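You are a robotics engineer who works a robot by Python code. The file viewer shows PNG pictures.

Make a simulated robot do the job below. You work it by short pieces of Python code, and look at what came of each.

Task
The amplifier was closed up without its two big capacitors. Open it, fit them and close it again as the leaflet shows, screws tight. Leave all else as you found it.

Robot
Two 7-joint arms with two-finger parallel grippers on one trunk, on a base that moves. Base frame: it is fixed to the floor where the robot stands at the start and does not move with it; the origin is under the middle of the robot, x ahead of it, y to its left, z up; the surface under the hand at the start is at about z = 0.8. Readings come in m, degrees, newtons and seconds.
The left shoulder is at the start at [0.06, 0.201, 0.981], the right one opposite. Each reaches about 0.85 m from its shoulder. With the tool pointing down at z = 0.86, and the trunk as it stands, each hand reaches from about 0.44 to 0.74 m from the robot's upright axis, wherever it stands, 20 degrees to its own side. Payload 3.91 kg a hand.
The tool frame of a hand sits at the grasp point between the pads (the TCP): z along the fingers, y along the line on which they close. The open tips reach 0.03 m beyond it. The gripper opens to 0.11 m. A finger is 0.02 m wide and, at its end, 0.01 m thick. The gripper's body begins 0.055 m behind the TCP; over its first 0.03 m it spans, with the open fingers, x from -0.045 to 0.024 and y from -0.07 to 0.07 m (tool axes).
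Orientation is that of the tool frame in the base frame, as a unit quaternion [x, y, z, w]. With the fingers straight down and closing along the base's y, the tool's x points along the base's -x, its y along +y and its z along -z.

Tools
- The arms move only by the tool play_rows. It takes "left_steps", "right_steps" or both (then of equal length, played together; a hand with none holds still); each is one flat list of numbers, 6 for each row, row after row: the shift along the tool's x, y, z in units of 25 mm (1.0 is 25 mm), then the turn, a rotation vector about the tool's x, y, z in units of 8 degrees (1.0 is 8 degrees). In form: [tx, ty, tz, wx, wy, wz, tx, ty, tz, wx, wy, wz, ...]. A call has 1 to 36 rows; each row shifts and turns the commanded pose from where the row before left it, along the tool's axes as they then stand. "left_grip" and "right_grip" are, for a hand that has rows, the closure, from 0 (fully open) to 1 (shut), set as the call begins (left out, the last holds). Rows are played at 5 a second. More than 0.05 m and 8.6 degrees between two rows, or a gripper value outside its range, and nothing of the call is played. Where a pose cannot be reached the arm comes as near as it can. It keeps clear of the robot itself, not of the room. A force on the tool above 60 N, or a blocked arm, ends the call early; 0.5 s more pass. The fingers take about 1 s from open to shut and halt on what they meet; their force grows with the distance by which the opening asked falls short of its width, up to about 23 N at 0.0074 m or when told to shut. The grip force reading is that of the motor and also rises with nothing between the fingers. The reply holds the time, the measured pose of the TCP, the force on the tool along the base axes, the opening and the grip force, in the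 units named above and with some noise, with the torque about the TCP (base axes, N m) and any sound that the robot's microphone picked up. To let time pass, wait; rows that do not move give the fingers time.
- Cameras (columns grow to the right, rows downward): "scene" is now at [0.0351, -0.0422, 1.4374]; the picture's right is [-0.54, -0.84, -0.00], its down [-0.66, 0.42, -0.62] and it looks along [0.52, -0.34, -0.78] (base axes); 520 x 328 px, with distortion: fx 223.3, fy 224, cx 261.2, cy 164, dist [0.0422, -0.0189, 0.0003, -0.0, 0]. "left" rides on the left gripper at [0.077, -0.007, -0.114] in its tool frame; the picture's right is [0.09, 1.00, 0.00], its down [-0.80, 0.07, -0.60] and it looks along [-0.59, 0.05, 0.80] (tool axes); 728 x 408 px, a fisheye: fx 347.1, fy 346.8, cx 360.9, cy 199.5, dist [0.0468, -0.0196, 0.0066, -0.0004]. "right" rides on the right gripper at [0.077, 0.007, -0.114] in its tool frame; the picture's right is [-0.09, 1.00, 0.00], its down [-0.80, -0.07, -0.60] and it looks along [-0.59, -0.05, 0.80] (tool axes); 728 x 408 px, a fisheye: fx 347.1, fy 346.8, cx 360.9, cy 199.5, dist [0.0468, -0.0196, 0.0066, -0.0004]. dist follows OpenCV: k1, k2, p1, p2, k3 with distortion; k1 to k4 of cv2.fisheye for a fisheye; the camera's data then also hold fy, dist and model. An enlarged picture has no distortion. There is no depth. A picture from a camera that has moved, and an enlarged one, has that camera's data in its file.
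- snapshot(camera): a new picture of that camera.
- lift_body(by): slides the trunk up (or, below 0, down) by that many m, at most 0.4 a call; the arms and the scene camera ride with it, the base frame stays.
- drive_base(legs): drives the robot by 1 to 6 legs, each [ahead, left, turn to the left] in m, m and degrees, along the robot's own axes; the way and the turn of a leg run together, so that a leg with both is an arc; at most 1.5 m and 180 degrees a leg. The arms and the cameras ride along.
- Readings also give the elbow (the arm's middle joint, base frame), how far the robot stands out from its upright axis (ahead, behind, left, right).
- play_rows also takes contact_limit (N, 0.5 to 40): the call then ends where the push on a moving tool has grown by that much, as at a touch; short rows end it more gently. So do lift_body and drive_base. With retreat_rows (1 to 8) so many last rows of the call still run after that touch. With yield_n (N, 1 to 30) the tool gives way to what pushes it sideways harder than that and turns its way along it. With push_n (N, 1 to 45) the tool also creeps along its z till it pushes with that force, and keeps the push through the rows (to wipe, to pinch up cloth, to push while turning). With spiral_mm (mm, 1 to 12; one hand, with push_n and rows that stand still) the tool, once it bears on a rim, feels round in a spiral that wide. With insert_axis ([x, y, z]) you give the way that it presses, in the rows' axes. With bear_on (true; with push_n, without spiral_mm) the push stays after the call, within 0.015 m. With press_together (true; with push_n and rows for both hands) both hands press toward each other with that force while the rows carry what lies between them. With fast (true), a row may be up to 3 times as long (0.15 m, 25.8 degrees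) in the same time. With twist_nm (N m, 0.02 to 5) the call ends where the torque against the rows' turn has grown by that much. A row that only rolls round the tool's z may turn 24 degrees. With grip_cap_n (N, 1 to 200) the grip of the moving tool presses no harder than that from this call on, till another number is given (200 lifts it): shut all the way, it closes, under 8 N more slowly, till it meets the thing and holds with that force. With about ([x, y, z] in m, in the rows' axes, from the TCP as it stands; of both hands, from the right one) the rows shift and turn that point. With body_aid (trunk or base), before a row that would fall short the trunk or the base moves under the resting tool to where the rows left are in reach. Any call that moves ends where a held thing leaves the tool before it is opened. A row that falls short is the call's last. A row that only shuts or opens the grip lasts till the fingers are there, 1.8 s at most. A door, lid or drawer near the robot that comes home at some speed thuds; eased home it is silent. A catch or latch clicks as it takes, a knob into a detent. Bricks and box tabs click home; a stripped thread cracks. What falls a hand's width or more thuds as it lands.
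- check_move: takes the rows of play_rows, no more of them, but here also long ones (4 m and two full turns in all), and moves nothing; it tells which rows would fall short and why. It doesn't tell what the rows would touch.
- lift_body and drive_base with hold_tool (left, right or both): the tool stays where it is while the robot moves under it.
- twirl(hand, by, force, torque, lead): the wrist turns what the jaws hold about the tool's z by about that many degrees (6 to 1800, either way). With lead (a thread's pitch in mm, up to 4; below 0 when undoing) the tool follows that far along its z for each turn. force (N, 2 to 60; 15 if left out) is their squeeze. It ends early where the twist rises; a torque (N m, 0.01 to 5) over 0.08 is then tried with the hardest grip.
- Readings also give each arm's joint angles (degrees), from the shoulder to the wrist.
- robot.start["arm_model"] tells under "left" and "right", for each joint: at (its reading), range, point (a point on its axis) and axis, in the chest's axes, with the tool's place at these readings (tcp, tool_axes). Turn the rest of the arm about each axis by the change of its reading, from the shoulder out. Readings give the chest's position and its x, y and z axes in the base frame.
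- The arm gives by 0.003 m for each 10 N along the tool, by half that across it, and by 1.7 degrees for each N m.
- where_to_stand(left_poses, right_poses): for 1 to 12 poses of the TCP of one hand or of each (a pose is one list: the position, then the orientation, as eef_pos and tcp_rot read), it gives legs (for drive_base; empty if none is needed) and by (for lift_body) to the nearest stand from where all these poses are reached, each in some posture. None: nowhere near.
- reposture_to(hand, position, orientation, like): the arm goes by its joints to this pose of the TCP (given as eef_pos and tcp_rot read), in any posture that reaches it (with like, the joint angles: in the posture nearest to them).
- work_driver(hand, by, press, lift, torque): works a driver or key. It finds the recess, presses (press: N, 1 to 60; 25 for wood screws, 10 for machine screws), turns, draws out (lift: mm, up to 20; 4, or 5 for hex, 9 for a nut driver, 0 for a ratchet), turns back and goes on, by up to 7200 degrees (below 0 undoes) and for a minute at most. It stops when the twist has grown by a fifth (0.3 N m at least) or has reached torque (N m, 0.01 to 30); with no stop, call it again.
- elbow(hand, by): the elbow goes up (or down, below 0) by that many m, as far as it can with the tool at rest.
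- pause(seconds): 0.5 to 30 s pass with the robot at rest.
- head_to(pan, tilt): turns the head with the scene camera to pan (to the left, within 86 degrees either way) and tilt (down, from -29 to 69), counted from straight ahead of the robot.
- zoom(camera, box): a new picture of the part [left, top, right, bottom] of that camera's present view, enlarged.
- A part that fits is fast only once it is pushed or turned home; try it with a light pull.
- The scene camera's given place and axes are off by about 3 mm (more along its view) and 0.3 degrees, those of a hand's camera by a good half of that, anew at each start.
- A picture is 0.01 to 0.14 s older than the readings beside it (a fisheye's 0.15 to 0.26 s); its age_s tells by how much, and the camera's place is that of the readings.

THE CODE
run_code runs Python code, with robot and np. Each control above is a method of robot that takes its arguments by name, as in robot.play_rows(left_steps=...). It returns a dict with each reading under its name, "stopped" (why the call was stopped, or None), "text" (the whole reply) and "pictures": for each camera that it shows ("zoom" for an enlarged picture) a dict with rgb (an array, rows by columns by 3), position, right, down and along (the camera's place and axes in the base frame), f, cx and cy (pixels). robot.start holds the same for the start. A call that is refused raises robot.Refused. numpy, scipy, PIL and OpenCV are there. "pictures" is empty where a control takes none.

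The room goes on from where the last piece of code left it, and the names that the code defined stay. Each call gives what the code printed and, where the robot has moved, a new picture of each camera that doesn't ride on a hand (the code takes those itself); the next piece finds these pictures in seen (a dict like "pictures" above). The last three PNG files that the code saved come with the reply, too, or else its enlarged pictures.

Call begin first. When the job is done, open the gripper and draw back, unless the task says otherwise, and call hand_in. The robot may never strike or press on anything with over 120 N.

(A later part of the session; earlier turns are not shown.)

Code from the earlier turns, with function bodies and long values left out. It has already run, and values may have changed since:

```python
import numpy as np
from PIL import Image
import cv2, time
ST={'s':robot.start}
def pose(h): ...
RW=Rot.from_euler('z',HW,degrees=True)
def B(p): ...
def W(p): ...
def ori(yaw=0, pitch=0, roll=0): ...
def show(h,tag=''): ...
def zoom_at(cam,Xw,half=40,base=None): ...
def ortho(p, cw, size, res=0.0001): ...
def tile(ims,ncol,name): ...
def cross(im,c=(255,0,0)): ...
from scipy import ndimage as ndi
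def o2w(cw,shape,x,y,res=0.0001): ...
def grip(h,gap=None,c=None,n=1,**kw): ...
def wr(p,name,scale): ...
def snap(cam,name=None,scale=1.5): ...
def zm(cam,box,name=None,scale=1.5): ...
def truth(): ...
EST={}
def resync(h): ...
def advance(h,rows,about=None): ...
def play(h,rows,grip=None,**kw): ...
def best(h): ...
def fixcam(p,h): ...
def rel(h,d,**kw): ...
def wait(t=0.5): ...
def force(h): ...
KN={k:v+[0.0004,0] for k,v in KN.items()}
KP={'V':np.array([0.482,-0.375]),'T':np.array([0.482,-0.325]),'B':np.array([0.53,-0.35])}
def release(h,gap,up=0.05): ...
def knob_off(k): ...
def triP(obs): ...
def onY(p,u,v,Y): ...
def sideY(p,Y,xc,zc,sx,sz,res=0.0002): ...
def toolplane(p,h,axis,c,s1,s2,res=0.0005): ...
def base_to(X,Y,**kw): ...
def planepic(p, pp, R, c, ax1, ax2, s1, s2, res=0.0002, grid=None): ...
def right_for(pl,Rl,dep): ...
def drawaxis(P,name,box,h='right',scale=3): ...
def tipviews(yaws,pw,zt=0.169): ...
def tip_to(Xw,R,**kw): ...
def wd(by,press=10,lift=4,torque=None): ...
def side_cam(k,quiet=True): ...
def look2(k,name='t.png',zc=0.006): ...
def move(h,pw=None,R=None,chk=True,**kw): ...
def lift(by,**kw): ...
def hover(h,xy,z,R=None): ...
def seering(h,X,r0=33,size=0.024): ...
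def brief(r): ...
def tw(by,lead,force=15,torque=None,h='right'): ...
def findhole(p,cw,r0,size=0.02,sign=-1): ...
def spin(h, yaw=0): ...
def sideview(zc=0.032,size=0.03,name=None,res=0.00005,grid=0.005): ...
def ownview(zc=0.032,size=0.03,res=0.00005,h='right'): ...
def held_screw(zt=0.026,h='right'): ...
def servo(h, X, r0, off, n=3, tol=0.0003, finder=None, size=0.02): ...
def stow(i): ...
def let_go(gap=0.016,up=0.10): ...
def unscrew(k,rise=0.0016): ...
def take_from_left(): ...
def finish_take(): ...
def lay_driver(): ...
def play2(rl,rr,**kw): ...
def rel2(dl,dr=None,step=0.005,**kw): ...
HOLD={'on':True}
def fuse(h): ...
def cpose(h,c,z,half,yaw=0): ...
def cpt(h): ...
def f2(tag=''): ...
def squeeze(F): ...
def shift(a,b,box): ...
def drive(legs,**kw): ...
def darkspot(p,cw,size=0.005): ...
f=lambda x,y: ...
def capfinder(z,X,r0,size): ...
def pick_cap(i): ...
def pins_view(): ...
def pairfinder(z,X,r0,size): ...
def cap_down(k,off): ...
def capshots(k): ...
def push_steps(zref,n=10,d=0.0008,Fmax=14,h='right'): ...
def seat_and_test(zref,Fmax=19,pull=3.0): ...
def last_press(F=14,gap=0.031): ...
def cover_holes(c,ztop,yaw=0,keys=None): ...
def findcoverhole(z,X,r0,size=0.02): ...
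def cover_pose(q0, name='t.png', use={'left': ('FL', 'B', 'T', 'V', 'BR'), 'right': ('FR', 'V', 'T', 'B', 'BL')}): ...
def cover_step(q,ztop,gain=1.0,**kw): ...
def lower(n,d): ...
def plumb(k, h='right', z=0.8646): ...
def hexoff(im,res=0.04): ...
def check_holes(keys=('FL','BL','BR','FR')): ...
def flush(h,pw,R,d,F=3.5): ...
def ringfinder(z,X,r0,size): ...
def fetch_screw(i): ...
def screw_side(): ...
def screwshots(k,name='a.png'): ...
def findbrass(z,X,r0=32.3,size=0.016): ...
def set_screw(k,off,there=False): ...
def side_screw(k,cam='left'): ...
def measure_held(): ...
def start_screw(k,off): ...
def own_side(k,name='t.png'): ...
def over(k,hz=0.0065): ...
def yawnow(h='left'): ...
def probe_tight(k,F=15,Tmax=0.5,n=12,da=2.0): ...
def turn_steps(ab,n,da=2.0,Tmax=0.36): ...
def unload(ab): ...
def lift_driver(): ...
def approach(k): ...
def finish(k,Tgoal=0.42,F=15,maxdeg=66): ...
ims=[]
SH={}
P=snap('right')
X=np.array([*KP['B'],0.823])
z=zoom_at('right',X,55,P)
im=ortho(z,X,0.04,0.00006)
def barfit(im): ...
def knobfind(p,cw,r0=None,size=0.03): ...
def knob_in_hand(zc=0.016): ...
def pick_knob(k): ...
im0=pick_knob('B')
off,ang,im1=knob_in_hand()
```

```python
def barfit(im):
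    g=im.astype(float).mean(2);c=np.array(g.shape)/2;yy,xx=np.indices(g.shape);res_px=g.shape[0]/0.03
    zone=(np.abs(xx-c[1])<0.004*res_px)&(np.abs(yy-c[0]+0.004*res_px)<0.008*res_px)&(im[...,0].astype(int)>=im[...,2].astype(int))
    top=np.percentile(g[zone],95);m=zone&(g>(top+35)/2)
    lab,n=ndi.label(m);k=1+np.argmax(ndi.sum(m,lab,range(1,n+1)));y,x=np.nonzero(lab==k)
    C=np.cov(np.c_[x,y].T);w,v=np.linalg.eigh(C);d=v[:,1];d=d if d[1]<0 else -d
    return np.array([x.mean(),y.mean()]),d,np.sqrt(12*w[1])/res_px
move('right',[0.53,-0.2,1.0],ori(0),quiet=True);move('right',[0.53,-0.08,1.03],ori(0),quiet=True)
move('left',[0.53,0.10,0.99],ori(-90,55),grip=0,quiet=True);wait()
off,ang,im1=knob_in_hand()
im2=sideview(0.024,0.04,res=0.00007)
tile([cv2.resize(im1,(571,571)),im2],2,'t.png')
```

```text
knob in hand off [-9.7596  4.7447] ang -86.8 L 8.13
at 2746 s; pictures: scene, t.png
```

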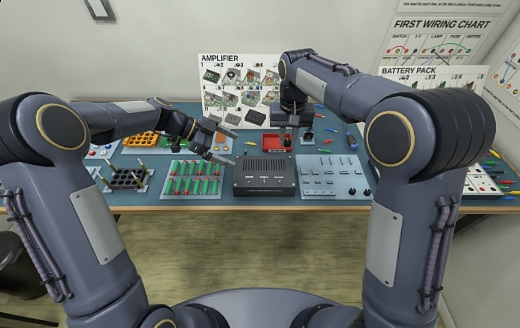

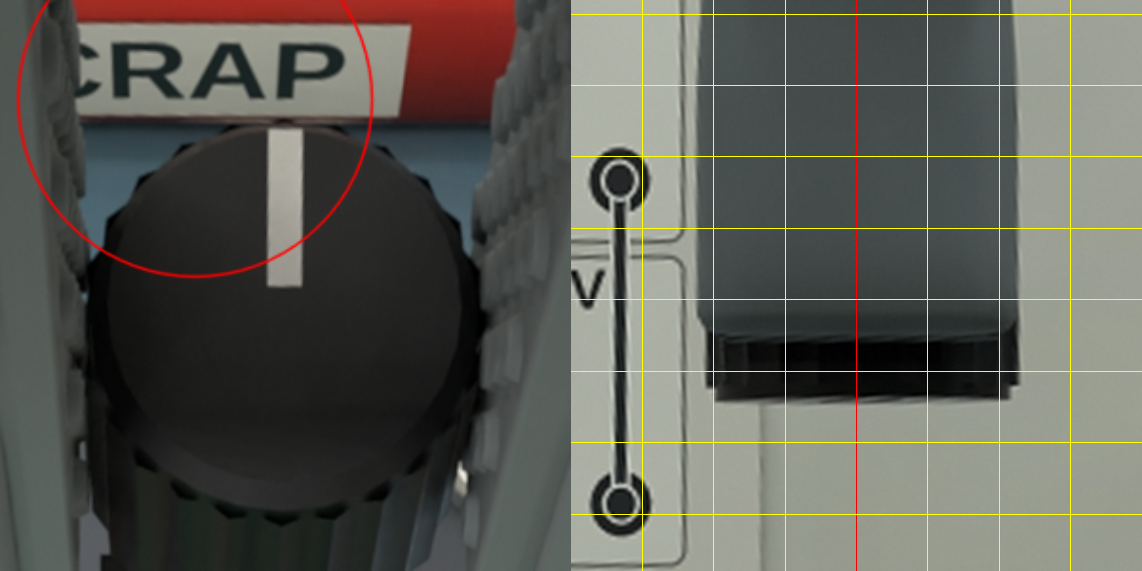

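```python
def shaftfind(p,cw,r0,size): return findhole(p,cw,17,size,sign=1)
def knob_side(k,zc=0.882,size=0.04,res=0.00007):
    wait();P=snap('left');X=np.array([*KN[k],zc]);z=zoom_at('left',X,28,P)
    return planepic(z,B(np.array([*KN[k],0.879])),RW,[0,0,zc-0.879],[-1,0,0],[0,0,-1],size,size,res,grid=0.005)
def knob_front(k,zc=0.879,size=0.04,res=0.00007):
    P=snap('right');X=np.array([*KN[k],zc]);z=zoom_at('right',X,55,P)
    return planepic(z,B(X),RW,[0,0,0],[0,-1,0],[-1,0,0],size,size,res,grid=0.005)
move('left',[0.48,0.24,1.0],ori(-90,55),quiet=True);move('left',[0.48,0.215,0.935],ori(-90,55),contact_limit=4)
move('right',[0.485,0.0,1.0],ori(0),quiet=True);hover('right',KN['B'],0.95)
Xf,z,im=servo('right',[*KN['B'],0.879],17,[0.0006,0,0.071],finder=shaftfind,tol=0.0004)
p=W(EST['right'][0]);move('right',[p[0],p[1],0.917],step=0.005,contact_limit=3)
tile([knob_side('B'),knob_front('B')],2,'t.png')
```

```text
left W [0.4801 0.2161 0.9353] ypr [-90.2  54.7  -0. ] F [ 0.6 -0.1 -1. ] T [-0.01 -0.    0.02] gap 0.11 gf 0.0 t 2750.3
servo [0.481  0.0342 0.879 ] 17.0 1.0 err [0.1  0.43] cmd err [0.74 0.26]
servo [0.4813 0.0342 0.879 ] 16.9 1.0 err [-0.06  0.39] cmd err [0.15 0.15]
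 right W [0.4827 0.034  0.9176] ypr [-0.3 -0.   0.1] F [-0.5 -0.7 -0.2] T [-0.   -0.02  0.  ] gap 0.0214 gf 22.7 t 2757.7
at 2758 s; pictures: scene, t.png
```

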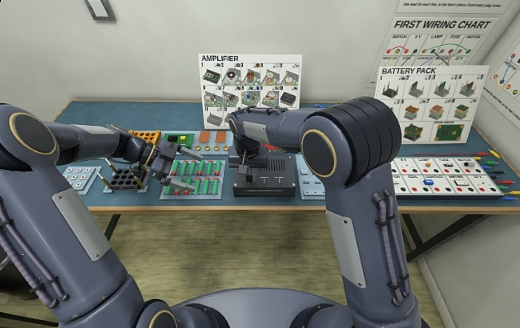

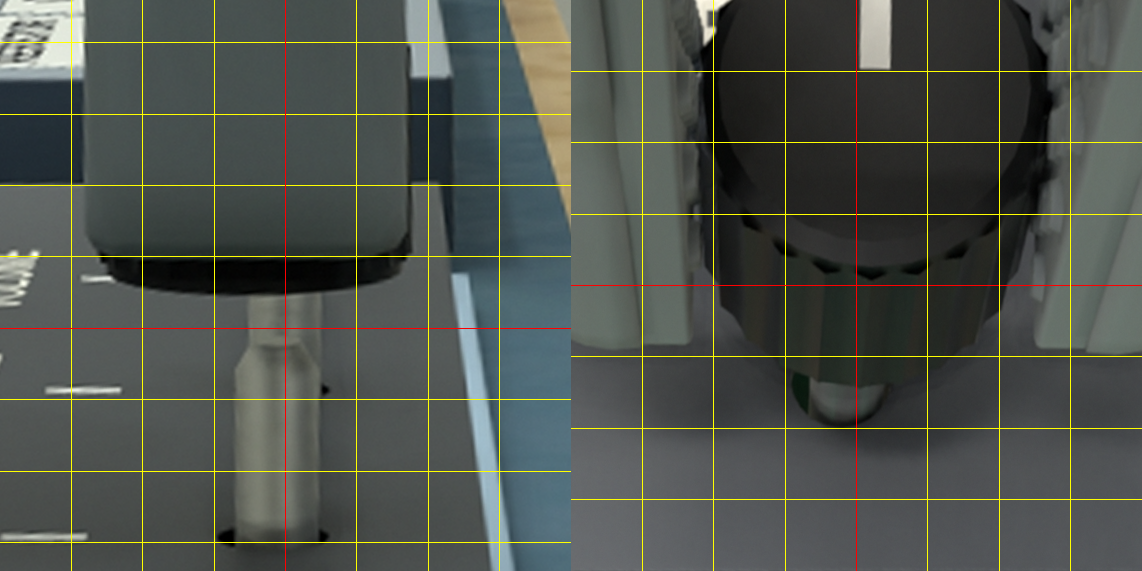

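```python
rel('right',[-0.0014,0.0002,-0.003],quiet=True)
a=knob_side('B')
push_steps(0.911,n=8,d=0.001,Fmax=6)
tile([a,knob_side('B')],2,'t.png');show('right')
```

```text
depth -2.6 [-0.35  0.28 -0.2 ]
depth -2.1 [-0.21  0.46  0.  ]
depth -1.3 [-0.46  0.78 -0.2 ]
depth 0.1 [-0.71  0.12  0.3 ]
depth 2.1 [-0.01 -0.22  0.4 ]
depth 2.9 [-0.77 -0.24  0.6 ]
depth 4.9 [0.03 0.67 0.2 ]
depth 5.0 [0.78 0.46 0.  ]
 right W [0.4806 0.0345 0.906 ] ypr [-0.3 -0.   0.1] F [-0.5 -0.8  0.8] T [ 0.01 -0.05 -0.05] gap 0.0214 gf 22.8 t 2768.0
at 2768 s; pictures: scene, t.png
```

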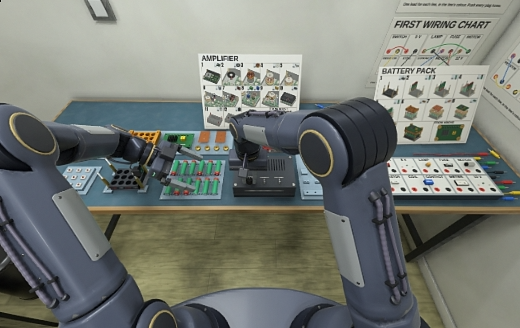

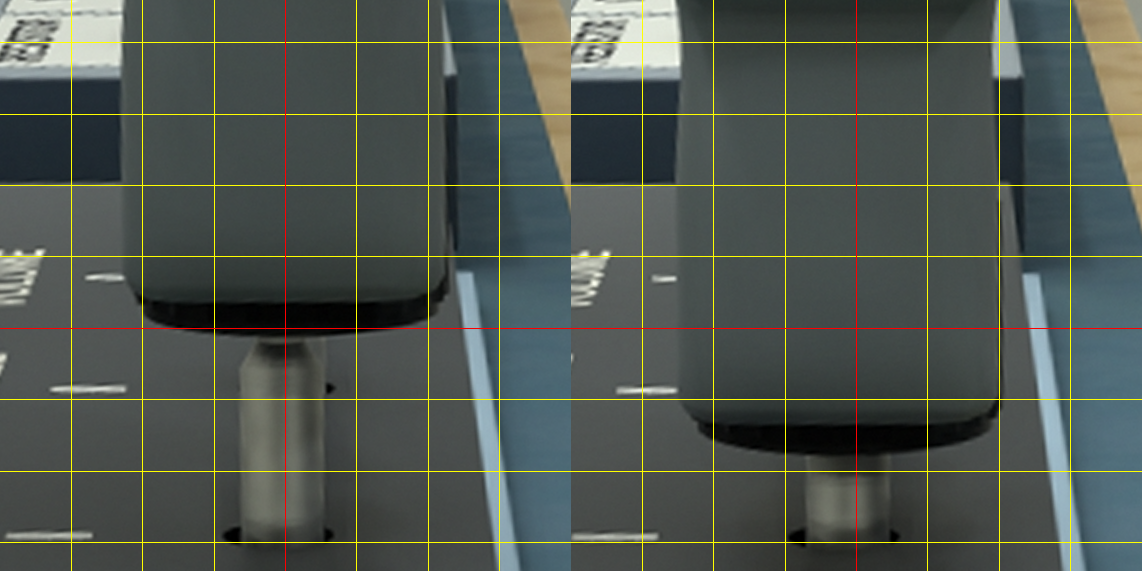

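```python
push_steps(0.9004,n=16,d=0.0008,Fmax=16)
tile([knob_side('B',0.875)],1,'t.png');show('right')
```

```text
depth -4.6 [-0.19  0.9   0.5 ]
depth -4.9 [ 0.69  1.63 -0.1 ]
depth -3.9 [ 1.41  0.53 -0.7 ]
depth -3.1 [1.04 0.36 0.8 ]
depth -1.1 [0.87 0.5  0.3 ]
depth -1.1 [ 0.58 -0.07 -0.5 ]
depth -1.8 [ 0.43  0.74 -0.1 ]
depth -0.2 [ 0.55  1.46 -0.2 ]
depth 0.2 [-0.21 -0.75  1.7 ]
depth 0.9 [ 0.35 -1.27  1.9 ]
  >> heard: snap
depth 0.7 [0.09 0.04 6.3 ]
depth 0.7 [ 0.16 -0.59  4.6 ]
depth 0.7 [-1.94 -1.54  9.8 ]
depth 0.7 [-1.18 -0.54 11.2 ]
depth 0.7 [-0.51 -1.55 11.2 ]
depth 0.7 [-1.91 -0.87 13.1 ]
 right W [0.4804 0.034  0.8997] ypr [-0.2  0.1  0.1] F [-0.7 -0.6 13.8] T [-0.05  0.01  0.05] gap 0.0214 gf 23.2 t 2782.8
at 2783 s; pictures: scene, t.png
```

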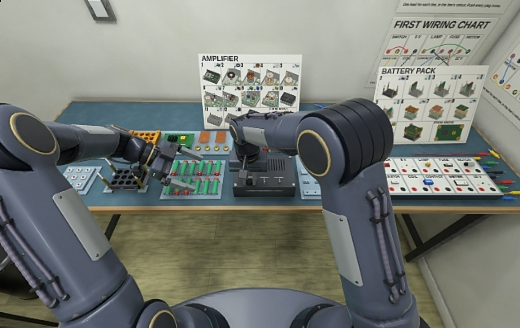

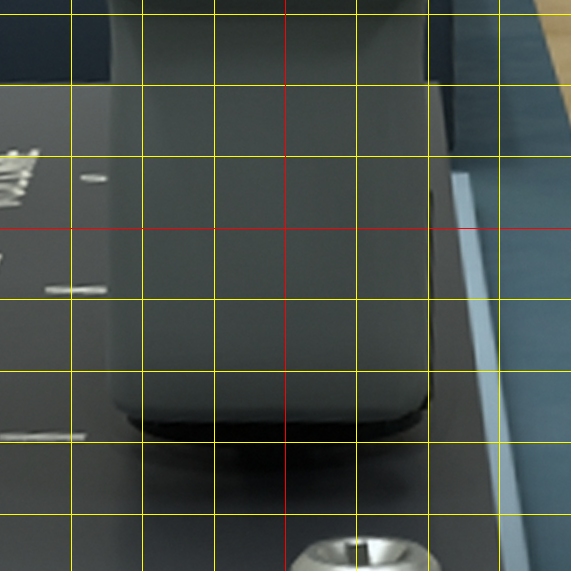

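```python
def pull_test(zref=0.9004,pull=2.5):
    HOLD['on']=True
    f=force('right');rel('right',[0,0,max(0,(f[2]-4)*0.0004)],step=0.002,quiet=True)
    for i in range(10):
        rel('right',[0,0,0.0005],quiet=True);f=force('right');print('pull: depth',round((zref-W(pose('right')[0])[2])*1000,1),f)
        if f[2]<-pull: break
    rel('right',[0,0,-0.0013],quiet=True);print(force('right'));HOLD['on']=False
pull_test()
last_press(F=10,gap=0.036)
wait();a=knob_side('B',0.875)
P=snap('right');X=np.array([*KN['B'],0.8838]);z=zoom_at('right',X,50,P)
tile([a,cross(ortho(z,X,0.04,0.00007))],2,'t.png');show('right')
```

```text
pull: depth 0.7 [ 2.5  -0.18  4.3 ]
pull: depth 0.7 [2.28 0.05 3.8 ]
pull: depth 0.7 [-0.06 -0.36  4.6 ]
pull: depth 0.7 [ 0.57 -0.29  2.9 ]
pull: depth 0.7 [-0.02  0.54  1.4 ]
pull: depth 0.7 [ 0.33  0.48 -0.5 ]
pull: depth 0.7 [-0.69  0.56 -1.  ]
pull: depth 0.7 [ 0.78  1.67 -3.2 ]
[-0.28 -0.35  0.  ]
[-1.76 -1.46  8.9 ]
[0.81 0.15 1.8 ]
 right W [0.4795 0.0339 0.9864] ypr [-0.2 -0.   0. ] F [ 0.2 -0.4 -0.5] T [-0.04 -0.02  0.  ] gap 0.0362 gf 0.0 t 2799.0
at 2799 s; pictures: scene, t.png
```

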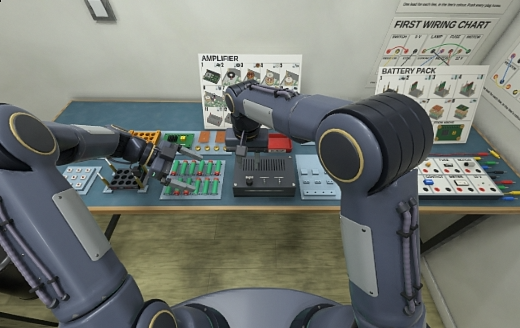

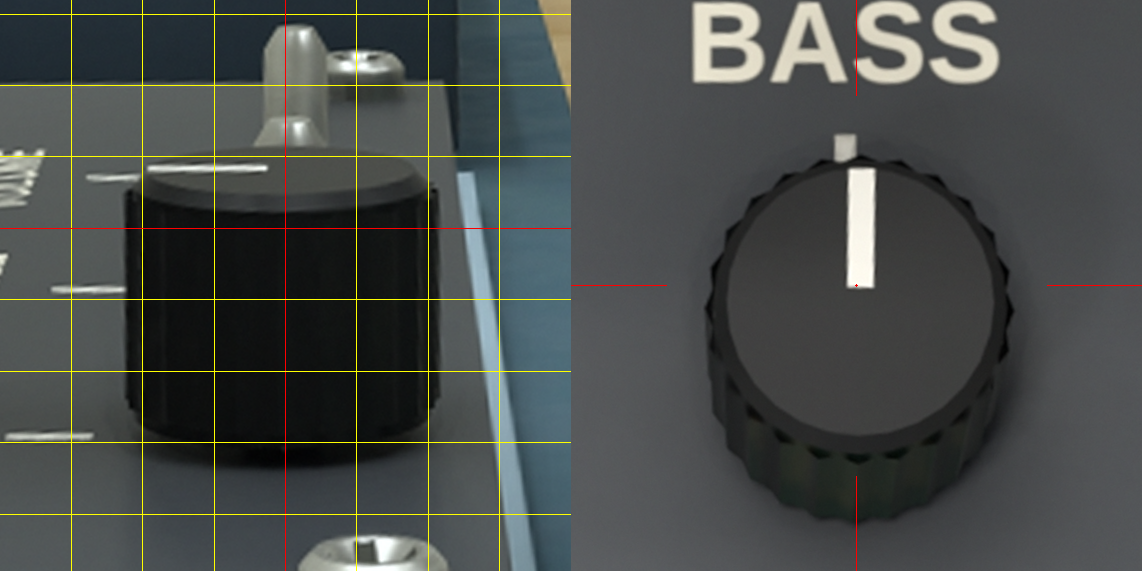

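```python
def fetch(k):
    move('right',[0.49,-0.2,0.98],ori(0),grip=1-0.036/0.11,quiet=True);move('right',[*KP[k],0.93],ori(0),quiet=True)
    im0=pick_knob(k)
    move('right',[0.485,-0.2,0.98],ori(0),quiet=True);hover('right',KN[k],0.95)
    Xf,z,im=servo('right',[*KN[k],0.878],17,[0.0003,0,0.072],finder=shaftfind,tol=0.0004)
    p=W(EST['right'][0]);move('right',[p[0],p[1],0.9165],step=0.005,contact_limit=3)
    tile([knob_side(k),knob_front(k,0.885,0.06,0.000105)],2,'t.png')
move('left',[0.48,0.20,0.945],ori(-90,55),contact_limit=4)
fetch('T')
```

```text
left W [0.4809 0.2    0.9454] ypr [-89.9  55.3  -0.1] F [ 0.2 -0.5  0.2] T [-0.01  0.03  0.01] gap 0.11 gf 0.1 t 2800.3
servo [ 0.4842 -0.3243  0.823 ] 0.8 1.0 err [3.12 0.18] cmd err [2.57 0.55]
servo [ 0.4844 -0.3245  0.823 ] 0.6 1.0 err [ 0.17 -0.91] cmd err [ 0.16 -0.5 ]
servo [ 0.4837 -0.3244  0.823 ] 1.0 1.0 err [0.29 0.04] cmd err [-0.6  -0.11]
 right W [ 0.4848 -0.3255  0.8388] ypr [-0.2 -0.2  0.1] F [ 0.5 -0.2  0.2] T [0. 0. 0.] gap 0.0362 gf 0.0 t 2812.0
 right W [ 0.4847 -0.3252  0.8392] ypr [ 0.2 -0.2 -0.3] F [ 0.3 -0.1  2. ] T [-0.01 -0.03  0.01] gap 0.0211 gf 22.9 t 2813.3
servo [ 0.4804 -0.016   0.878 ] 17.2 1.0 err [ 0.96 -0.06] cmd err [ 0.48 -0.21]
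servo [ 0.48   -0.0151  0.878 ] 17.2 1.0 err [-0.19  1.18] cmd err [-0.45  0.96]
servo [ 0.4808 -0.0156  0.878 ] 17.0 1.0 err [ 0.81 -0.43] cmd err [ 0.72 -0.23]
 right W [ 0.4819 -0.0162  0.9158] ypr [ 0.1 -0.   0. ] F [-0.7  0.1 -0.3] T [-0.05 -0.   -0.02] gap 0.0211 gf 22.8 t 2827.5
at 2828 s; pictures: scene, t.png
```

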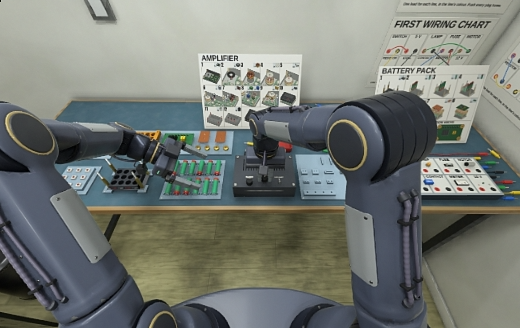

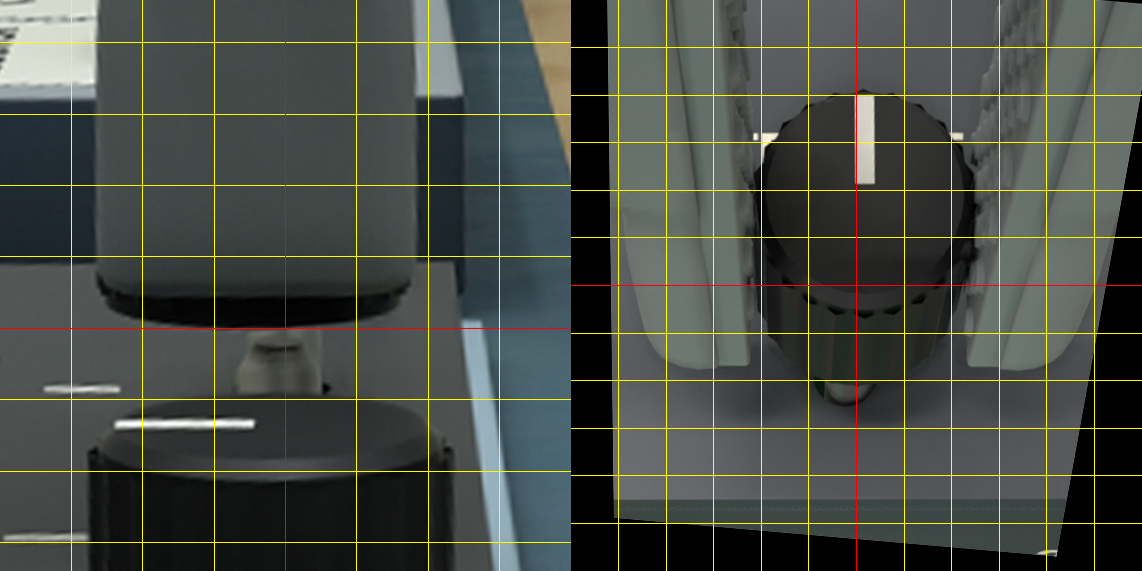

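```python
rel('right',[-0.0012,0.0002,-0.002],quiet=True)
a=knob_side('T')
push_steps(0.911,n=9,d=0.001,Fmax=5)
tile([a,knob_side('T')],2,'t.png');show('right')
```

```text
depth -2.1 [ 0.77 -0.97 -0.1 ]
depth -0.4 [-0.22  0.01  0.  ]
depth 1.5 [ 0.51  0.34 -0.9 ]
depth 1.4 [ 0.36 -0.06 -0.8 ]
depth 3.6 [ 0.26 -0.32 -0.2 ]
depth 3.6 [ 0.33  0.48 -0.3 ]
depth 4.3 [ 0.01  0.22 -0.3 ]
depth 5.4 [0.27 1.33 0.3 ]
depth 6.8 [ 1.18  0.31 -0.2 ]
 right W [ 0.4787 -0.0162  0.9042] ypr [0.1 0.1 0. ] F [ 0.5  1.2 -0.2] T [-0.   -0.02  0.02] gap 0.0211 gf 23.3 t 2838.5
at 2838 s; pictures: scene, t.png
```

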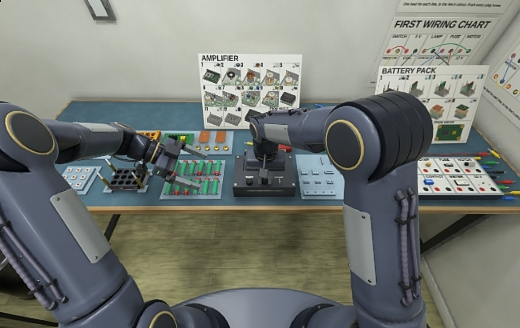

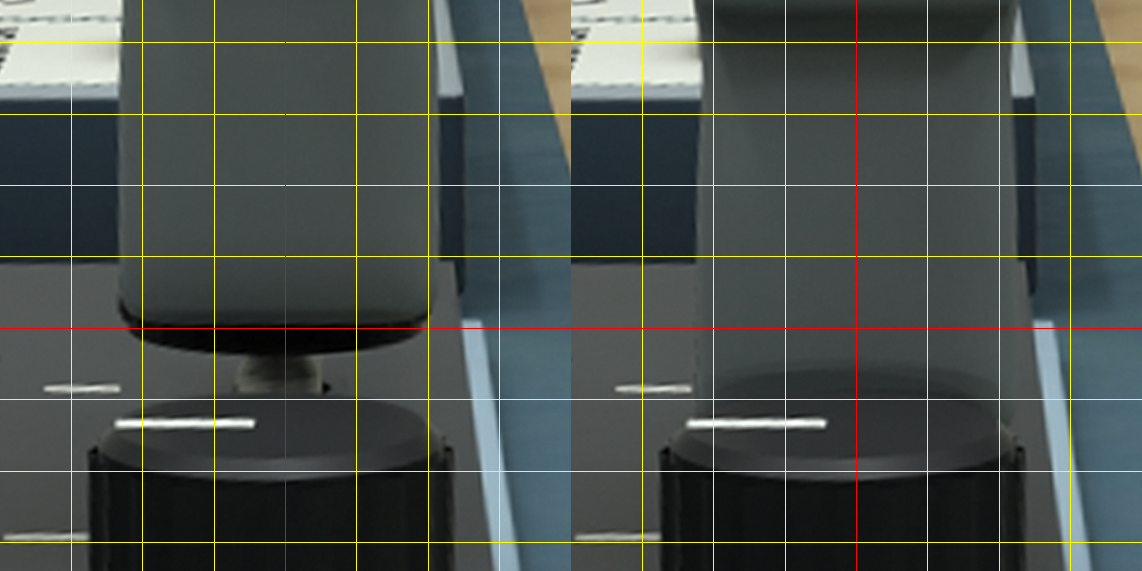

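```python
push_steps(0.9004,n=16,d=0.0008,Fmax=12)
pull_test();show('right')
```

```text
depth -2.8 [0.38 0.61 0.2 ]
depth -2.9 [0.59 1.37 0.3 ]
depth -2.2 [ 0.35  0.93 -0.4 ]
depth -2.2 [0.46 0.43 0.1 ]
depth -1.5 [-0.18 -0.08  0.8 ]
depth 1.1 [ 0.66 -0.25  1.1 ]
depth 1.4 [0.69 0.42 1.1 ]
depth 1.5 [0.75 0.78 2.1 ]
  >> heard: snap
depth 1.3 [-0.52  0.42  6.3 ]
depth 1.3 [-0.57  0.29  6.1 ]
depth 1.3 [-0.72 -0.11  9.2 ]
depth 1.3 [-1.47  0.1  11.5 ]
depth 1.3 [-0.54 -1.23 11.2 ]
depth 1.3 [-2.41  0.23 12.8 ]
pull: depth 1.3 [-0.32 -0.26  3.5 ]
pull: depth 1.3 [-0.13  1.26  4.4 ]
pull: depth 1.3 [0.3  0.79 2.4 ]
pull: depth 1.3 [0.07 0.58 1.8 ]
pull: depth 1.3 [ 0.42  0.52 -0.7 ]
pull: depth 1.3 [ 0.08  1.03 -1.2 ]
pull: depth 1.3 [ 0.71 -0.12 -4.  ]
[0.42 0.52 1.7 ]
 right W [ 0.4801 -0.015   0.8991] ypr [0.1 0.1 0. ] F [0.4 0.5 1.7] T [ 0.03  0.01 -0.01] gap 0.0211 gf 23.4 t 2859.0
at 2859 s; pictures: scene
```

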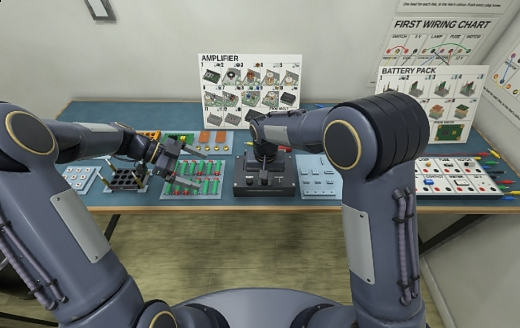

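```python
last_press(F=9,gap=0.033)
fetch('V')
```

```text
[-1.47 -1.11 11.4 ]
[-0.4   0.15  1.8 ]
servo [ 0.4807 -0.3757  0.823 ] -0.2 1.0 err [-1.59 -1.55] cmd err [-1.38 -1.01]
servo [ 0.4807 -0.3759  0.823 ] -0.4 1.0 err [-0.51 -0.42] cmd err [-0.16 -0.24]
 right W [ 0.4807 -0.3756  0.8409] ypr [-0.1 -0.   0.1] F [-0.5 -0.1  0.4] T [-0.04  0.04  0.  ] gap 0.0363 gf 0.0 t 2875.8
 right W [ 0.4805 -0.3753  0.8406] ypr [ 0.   0.  -0.2] F [-0.1 -0.4  0.3] T [-0.02 -0.03 -0.04] gap 0.0212 gf 22.6 t 2877.3
servo [ 0.4812 -0.065   0.878 ] 17.0 1.0 err [1.47 0.19] cmd err [1.2  0.44]
servo [ 0.481  -0.0646  0.878 ] 17.0 1.0 err [0.03 0.57] cmd err [-0.04  0.44]
servo [ 0.4818 -0.0652  0.878 ] 17.2 1.0 err [ 0.43 -0.17] cmd err [ 0.75 -0.42]
 right W [ 0.4829 -0.0643  0.9152] ypr [ 0. -0.  0.] F [-0.6 -0.3 -0.7] T [-0.02  0.    0.02] gap 0.0212 gf 22.9 t 2890.7
at 2891 s; pictures: scene, t.png
```

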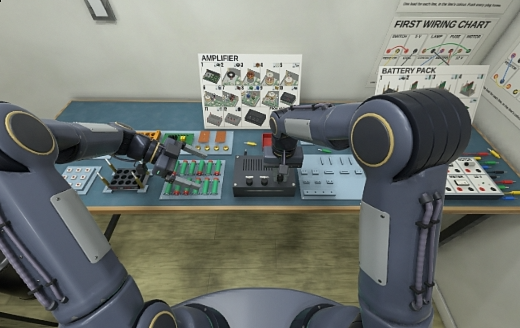

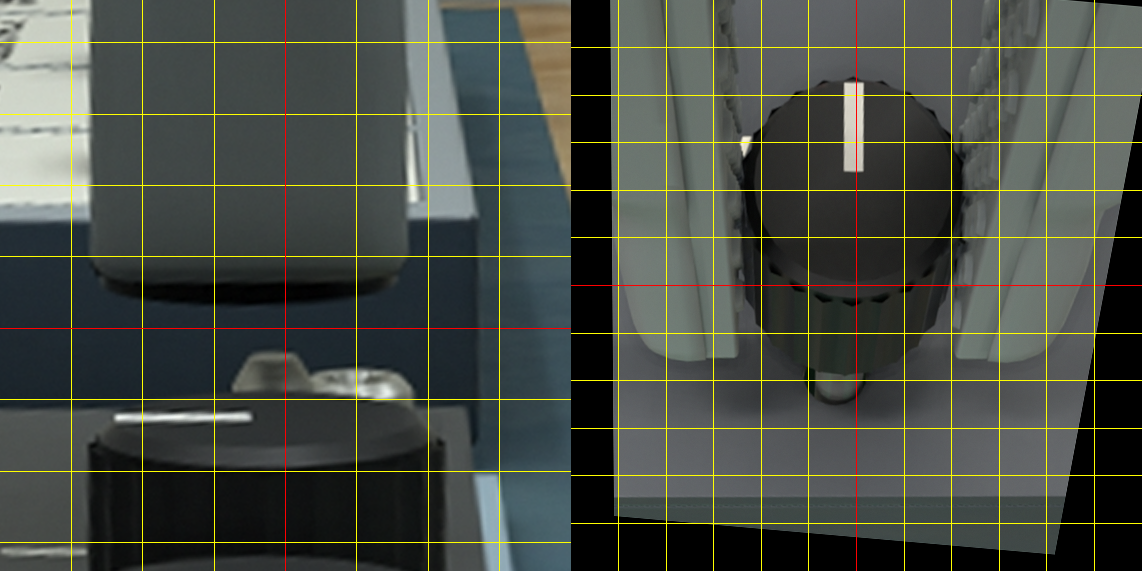

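```python
rel('right',[-0.0015,-0.0001,-0.002],quiet=True)
a=knob_side('V')
push_steps(0.912,n=9,d=0.001,Fmax=5)
tile([a,knob_side('V')],2,'t.png');show('right')
```

```text
depth -1.2 [-0.26  0.1   0.2 ]
depth -1.4 [ 0.53 -0.2  -0.6 ]
depth 0.7 [ 0.79 -0.3  -0.4 ]
depth 1.0 [ 0.16 -0.59 -0.4 ]
depth 2.2 [ 0.14 -1.03  0.  ]
depth 2.9 [ 0.84  1.04 -0.1 ]
depth 3.4 [-1.03 -0.14  0.  ]
depth 4.8 [-2.52  0.95  0.4 ]
depth 5.7 [-2.47  1.08 -0.6 ]
 right W [ 0.4806 -0.0661  0.9062] ypr [ 0.  -0.3  0.2] F [-2.6  1.4  0.9] T [0.05 0.09 0.02] gap 0.0212 gf 23.3 t 2901.5
at 2902 s; pictures: scene, t.png
```

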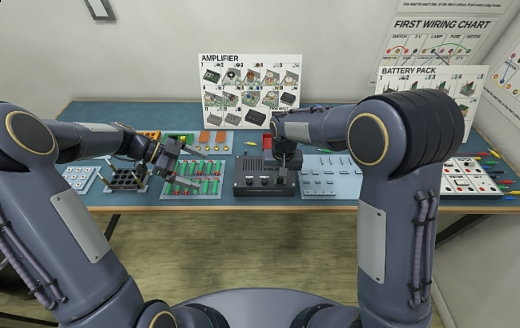

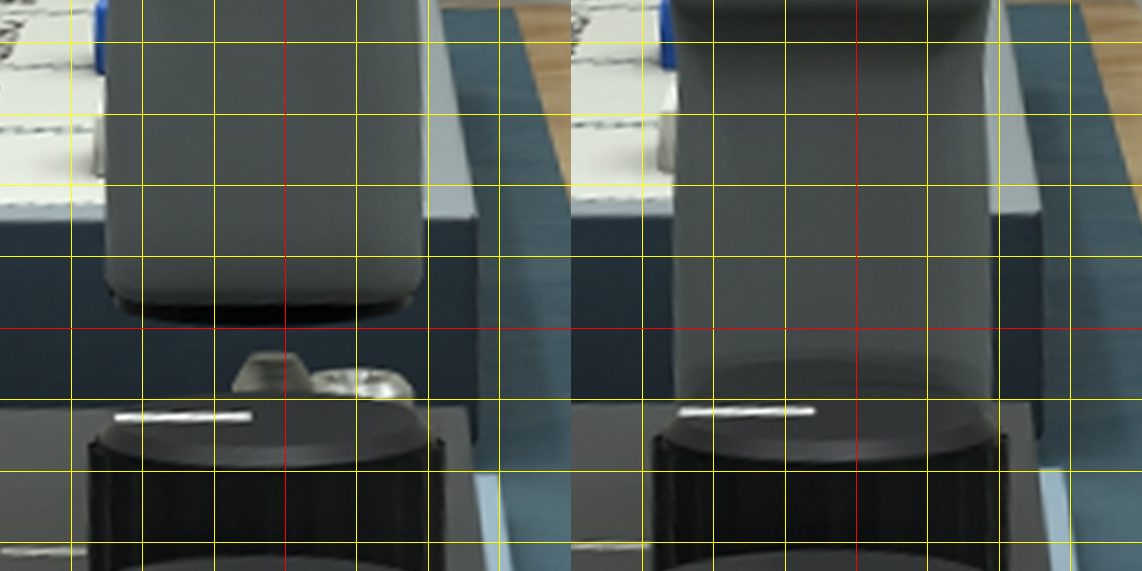

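```python
HOLD['on']=True;rel('right',[-0.0006,0.0003,0],quiet=True);print(force('right'))
push_steps(0.9004,n=18,d=0.0008,Fmax=12)
pull_test();show('right')
```

```text
[-1.25  1.3  -0.6 ]
depth -5.5 [-0.47  0.55 -1.  ]
depth -3.4 [ 0.79 -0.3  -0.8 ]
depth -3.5 [-0.43  0.46 -0.1 ]
depth -1.7 [ 0.55  0.47 -0.5 ]
depth -1.8 [ 0.48 -0.33  0.5 ]
depth -0.6 [0.65 0.74 0.6 ]
depth 0.6 [0.8  1.13 0.6 ]
depth 0.6 [-0.21  1.44  0.6 ]
depth 1.1 [0.52 0.79 1.8 ]
  >> heard: snap
depth 0.9 [-0.78  0.75  4.6 ]
depth 0.9 [-0.36  1.04  7.4 ]
depth 0.9 [-1.18  0.67  6.8 ]
depth 0.9 [-1.54  0.73  9.2 ]
depth 0.9 [-2.1  -1.17 11.5 ]
depth 0.9 [-1.53 -1.46 11.  ]
depth 0.9 [-1.66 -2.4  13.5 ]
pull: depth 0.9 [-0.47  0.55  3.6 ]
pull: depth 0.9 [2.91 1.32 1.6 ]
pull: depth 0.9 [3.34 0.86 2.  ]
pull: depth 0.9 [-0.11  1.7  -1.1 ]
pull: depth 0.9 [ 0.69 -0.56 -3.3 ]
[ 0.9  -2.23  2.1 ]
 right W [ 0.4811 -0.065   0.8995] ypr [ 0.  -0.2 -0.2] F [ 0.9 -2.2  2.1] T [-0.06 -0.02 -0.03] gap 0.0212 gf 23.3 t 2923.4
at 2923 s; pictures: scene
```

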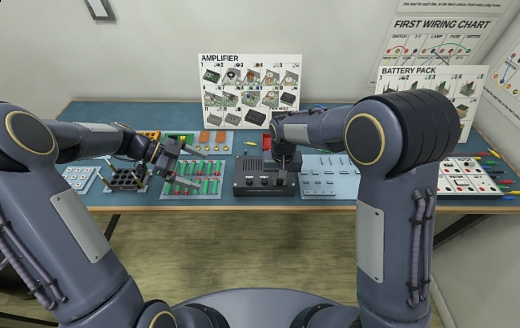

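```python
last_press(F=8,gap=0.033)
move('left',[0.44,0.30,1.05],ori(-90,50),quiet=True)
move('right',[0.535,-0.015,1.06],ori(0),grip=0,quiet=True);wait()
P=snap('right');X=np.array([0.53,-0.015,0.866]);z=zoom_at('right',X,150,P)
Image.fromarray(ortho(z,X,(0.20,0.27),0.00028)).save('t.png')
move('right',[0.535,-0.30,0.93],ori(90,55),quiet=True);wait()
P=snap('right');z=zoom_at('right',[0.535,-0.12,0.85],110,P);wr(z,'z.png',1.3)
```

```text
[-0.99 -3.63  9.  ]
[0.55 0.25 2.3 ]
at 2939 s; pictures: scene, t.png, z.png
```

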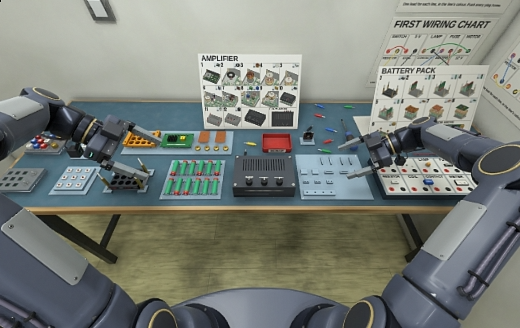

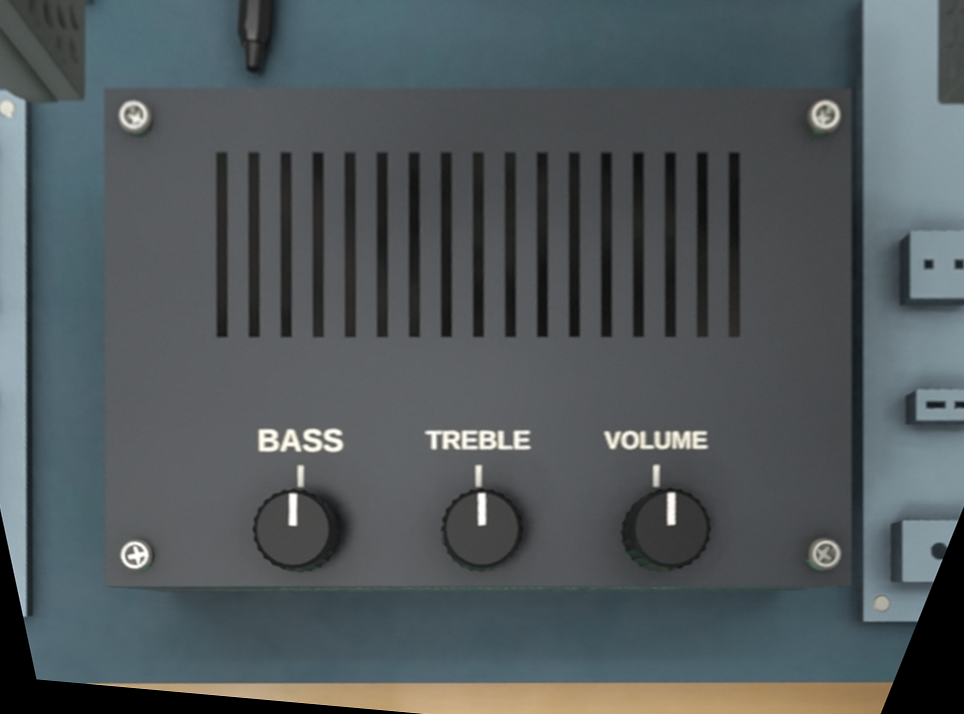

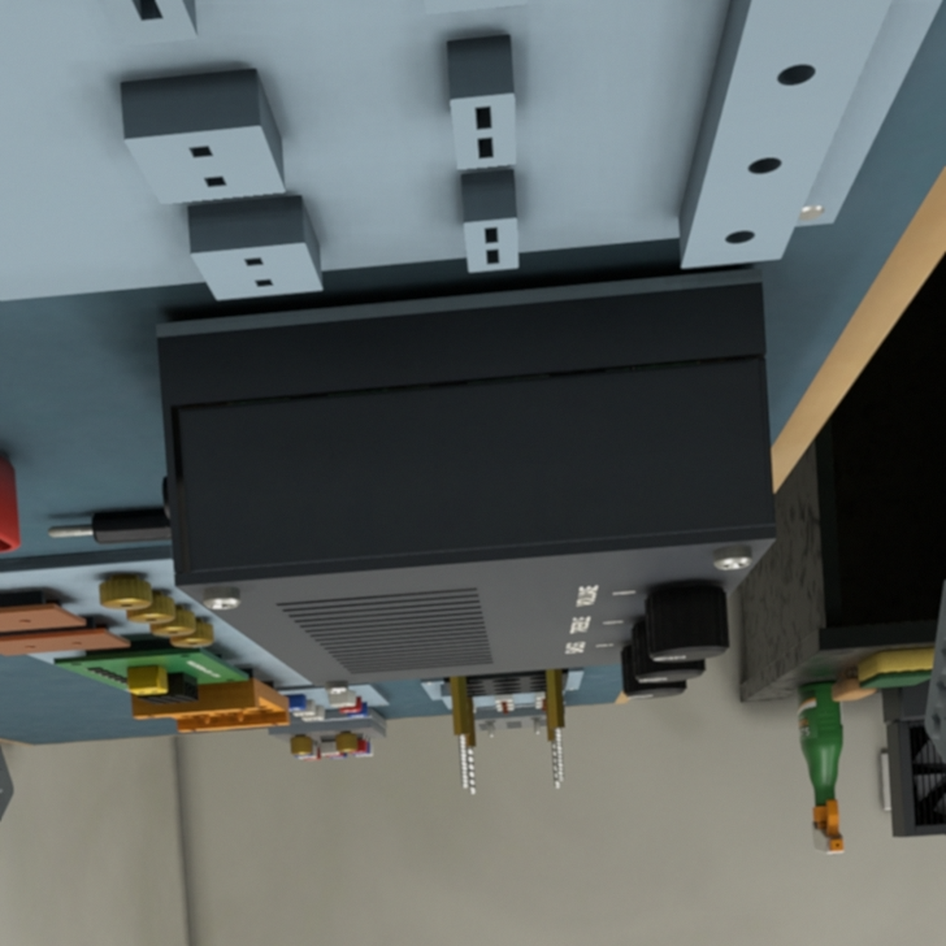

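```python
move('right',[0.45,-0.33,1.05],ori(70,40),quiet=True)
move('right',[0.36,-0.42,1.10],ori(30,20),grip=0)
move('left',[0.36,0.45,1.10],ori(-40,25),grip=0);wait()
P=snap('scene');S0=robot.start['pictures']['scene']
print({k:(v if k!='rgb' else v.shape) for k,v in S0.items()})
try:
    a=ortho(S0,[0.68,-0.05,0.81],(0.6,1.5),0.0013);b=ortho(P,[0.68,-0.05,0.81],(0.6,1.5),0.0013)
    tile([a,b],1,'t.png')
except Exception as e:
    print('err',e);tile([cv2.resize(S0['rgb'],None,fx=2,fy=2),cv2.resize(P['rgb'],None,fx=2,fy=2)],1,'t.png')
p=zm('scene',[190,45,400,210],'z.png')
```

```text
right W [ 0.3599 -0.4198  1.0983] ypr [30.  20.3 -0.1] F [0.3 0.3 0.1] T [-0.03  0.03 -0.02] gap 0.1097 gf 0.1 t 2942.0
 left W [0.3587 0.45   1.1007] ypr [-40.   24.8  -0.1] F [ 0.7 -0.3 -1.1] T [-0.01  0.   -0.01] gap 0.11 gf 0.1 t 2944.0
{'position': array([ 0.0351, -0.0422,  1.4374]), 'right': array([-0.5393, -0.8421, -0.0003]), 'down': array([-0.6595,  0.4226, -0.6216]), 'along': array([ 0.5236, -0.3351, -0.7833]), 'f': 223.3, 'cx': 261.2, 'cy': 164.0, 'fy': 224.0, 'dist': array([ 0.0422, -0.0189,  0.0003, -0.    ,  0.    ]), 'model': 'radial', 'age_s': 0.106, 'rgb': (328, 520, 3)}
at 2945 s; pictures: scene, t.png, z.png
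```

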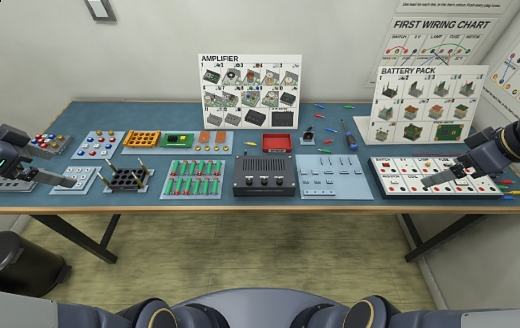

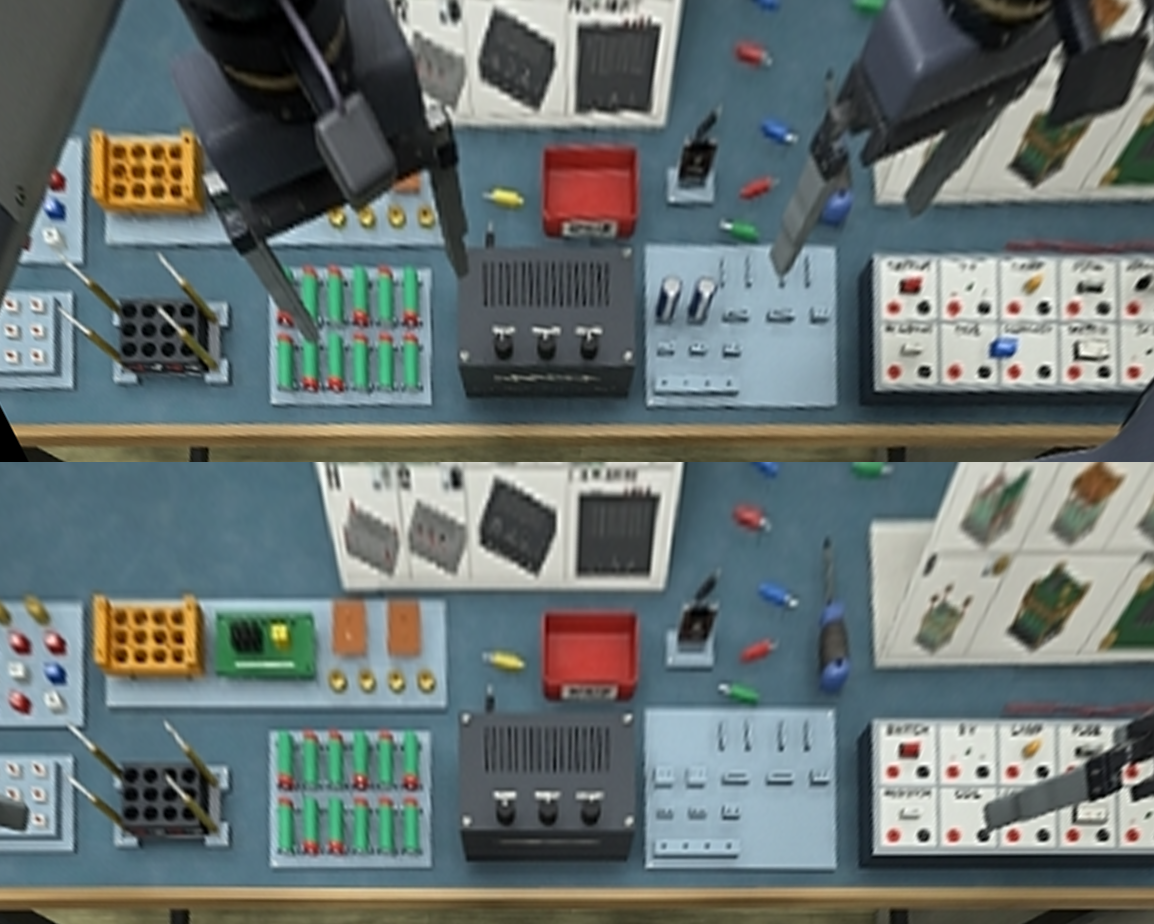

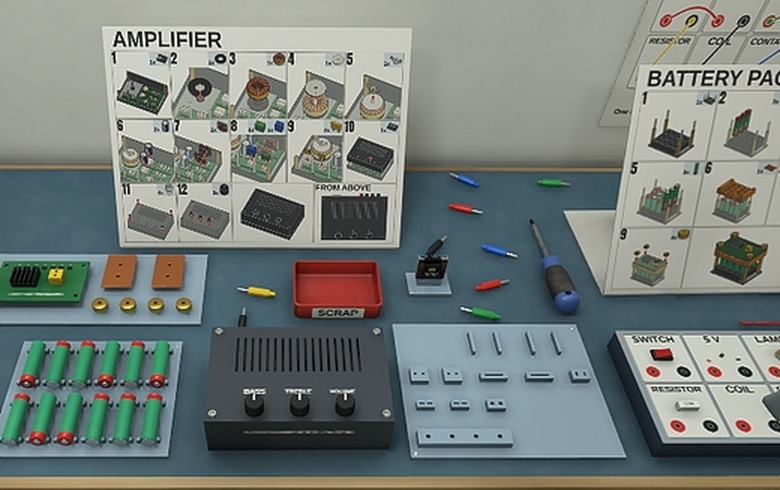

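Request:
hand_in()

```text
Handed in.
```

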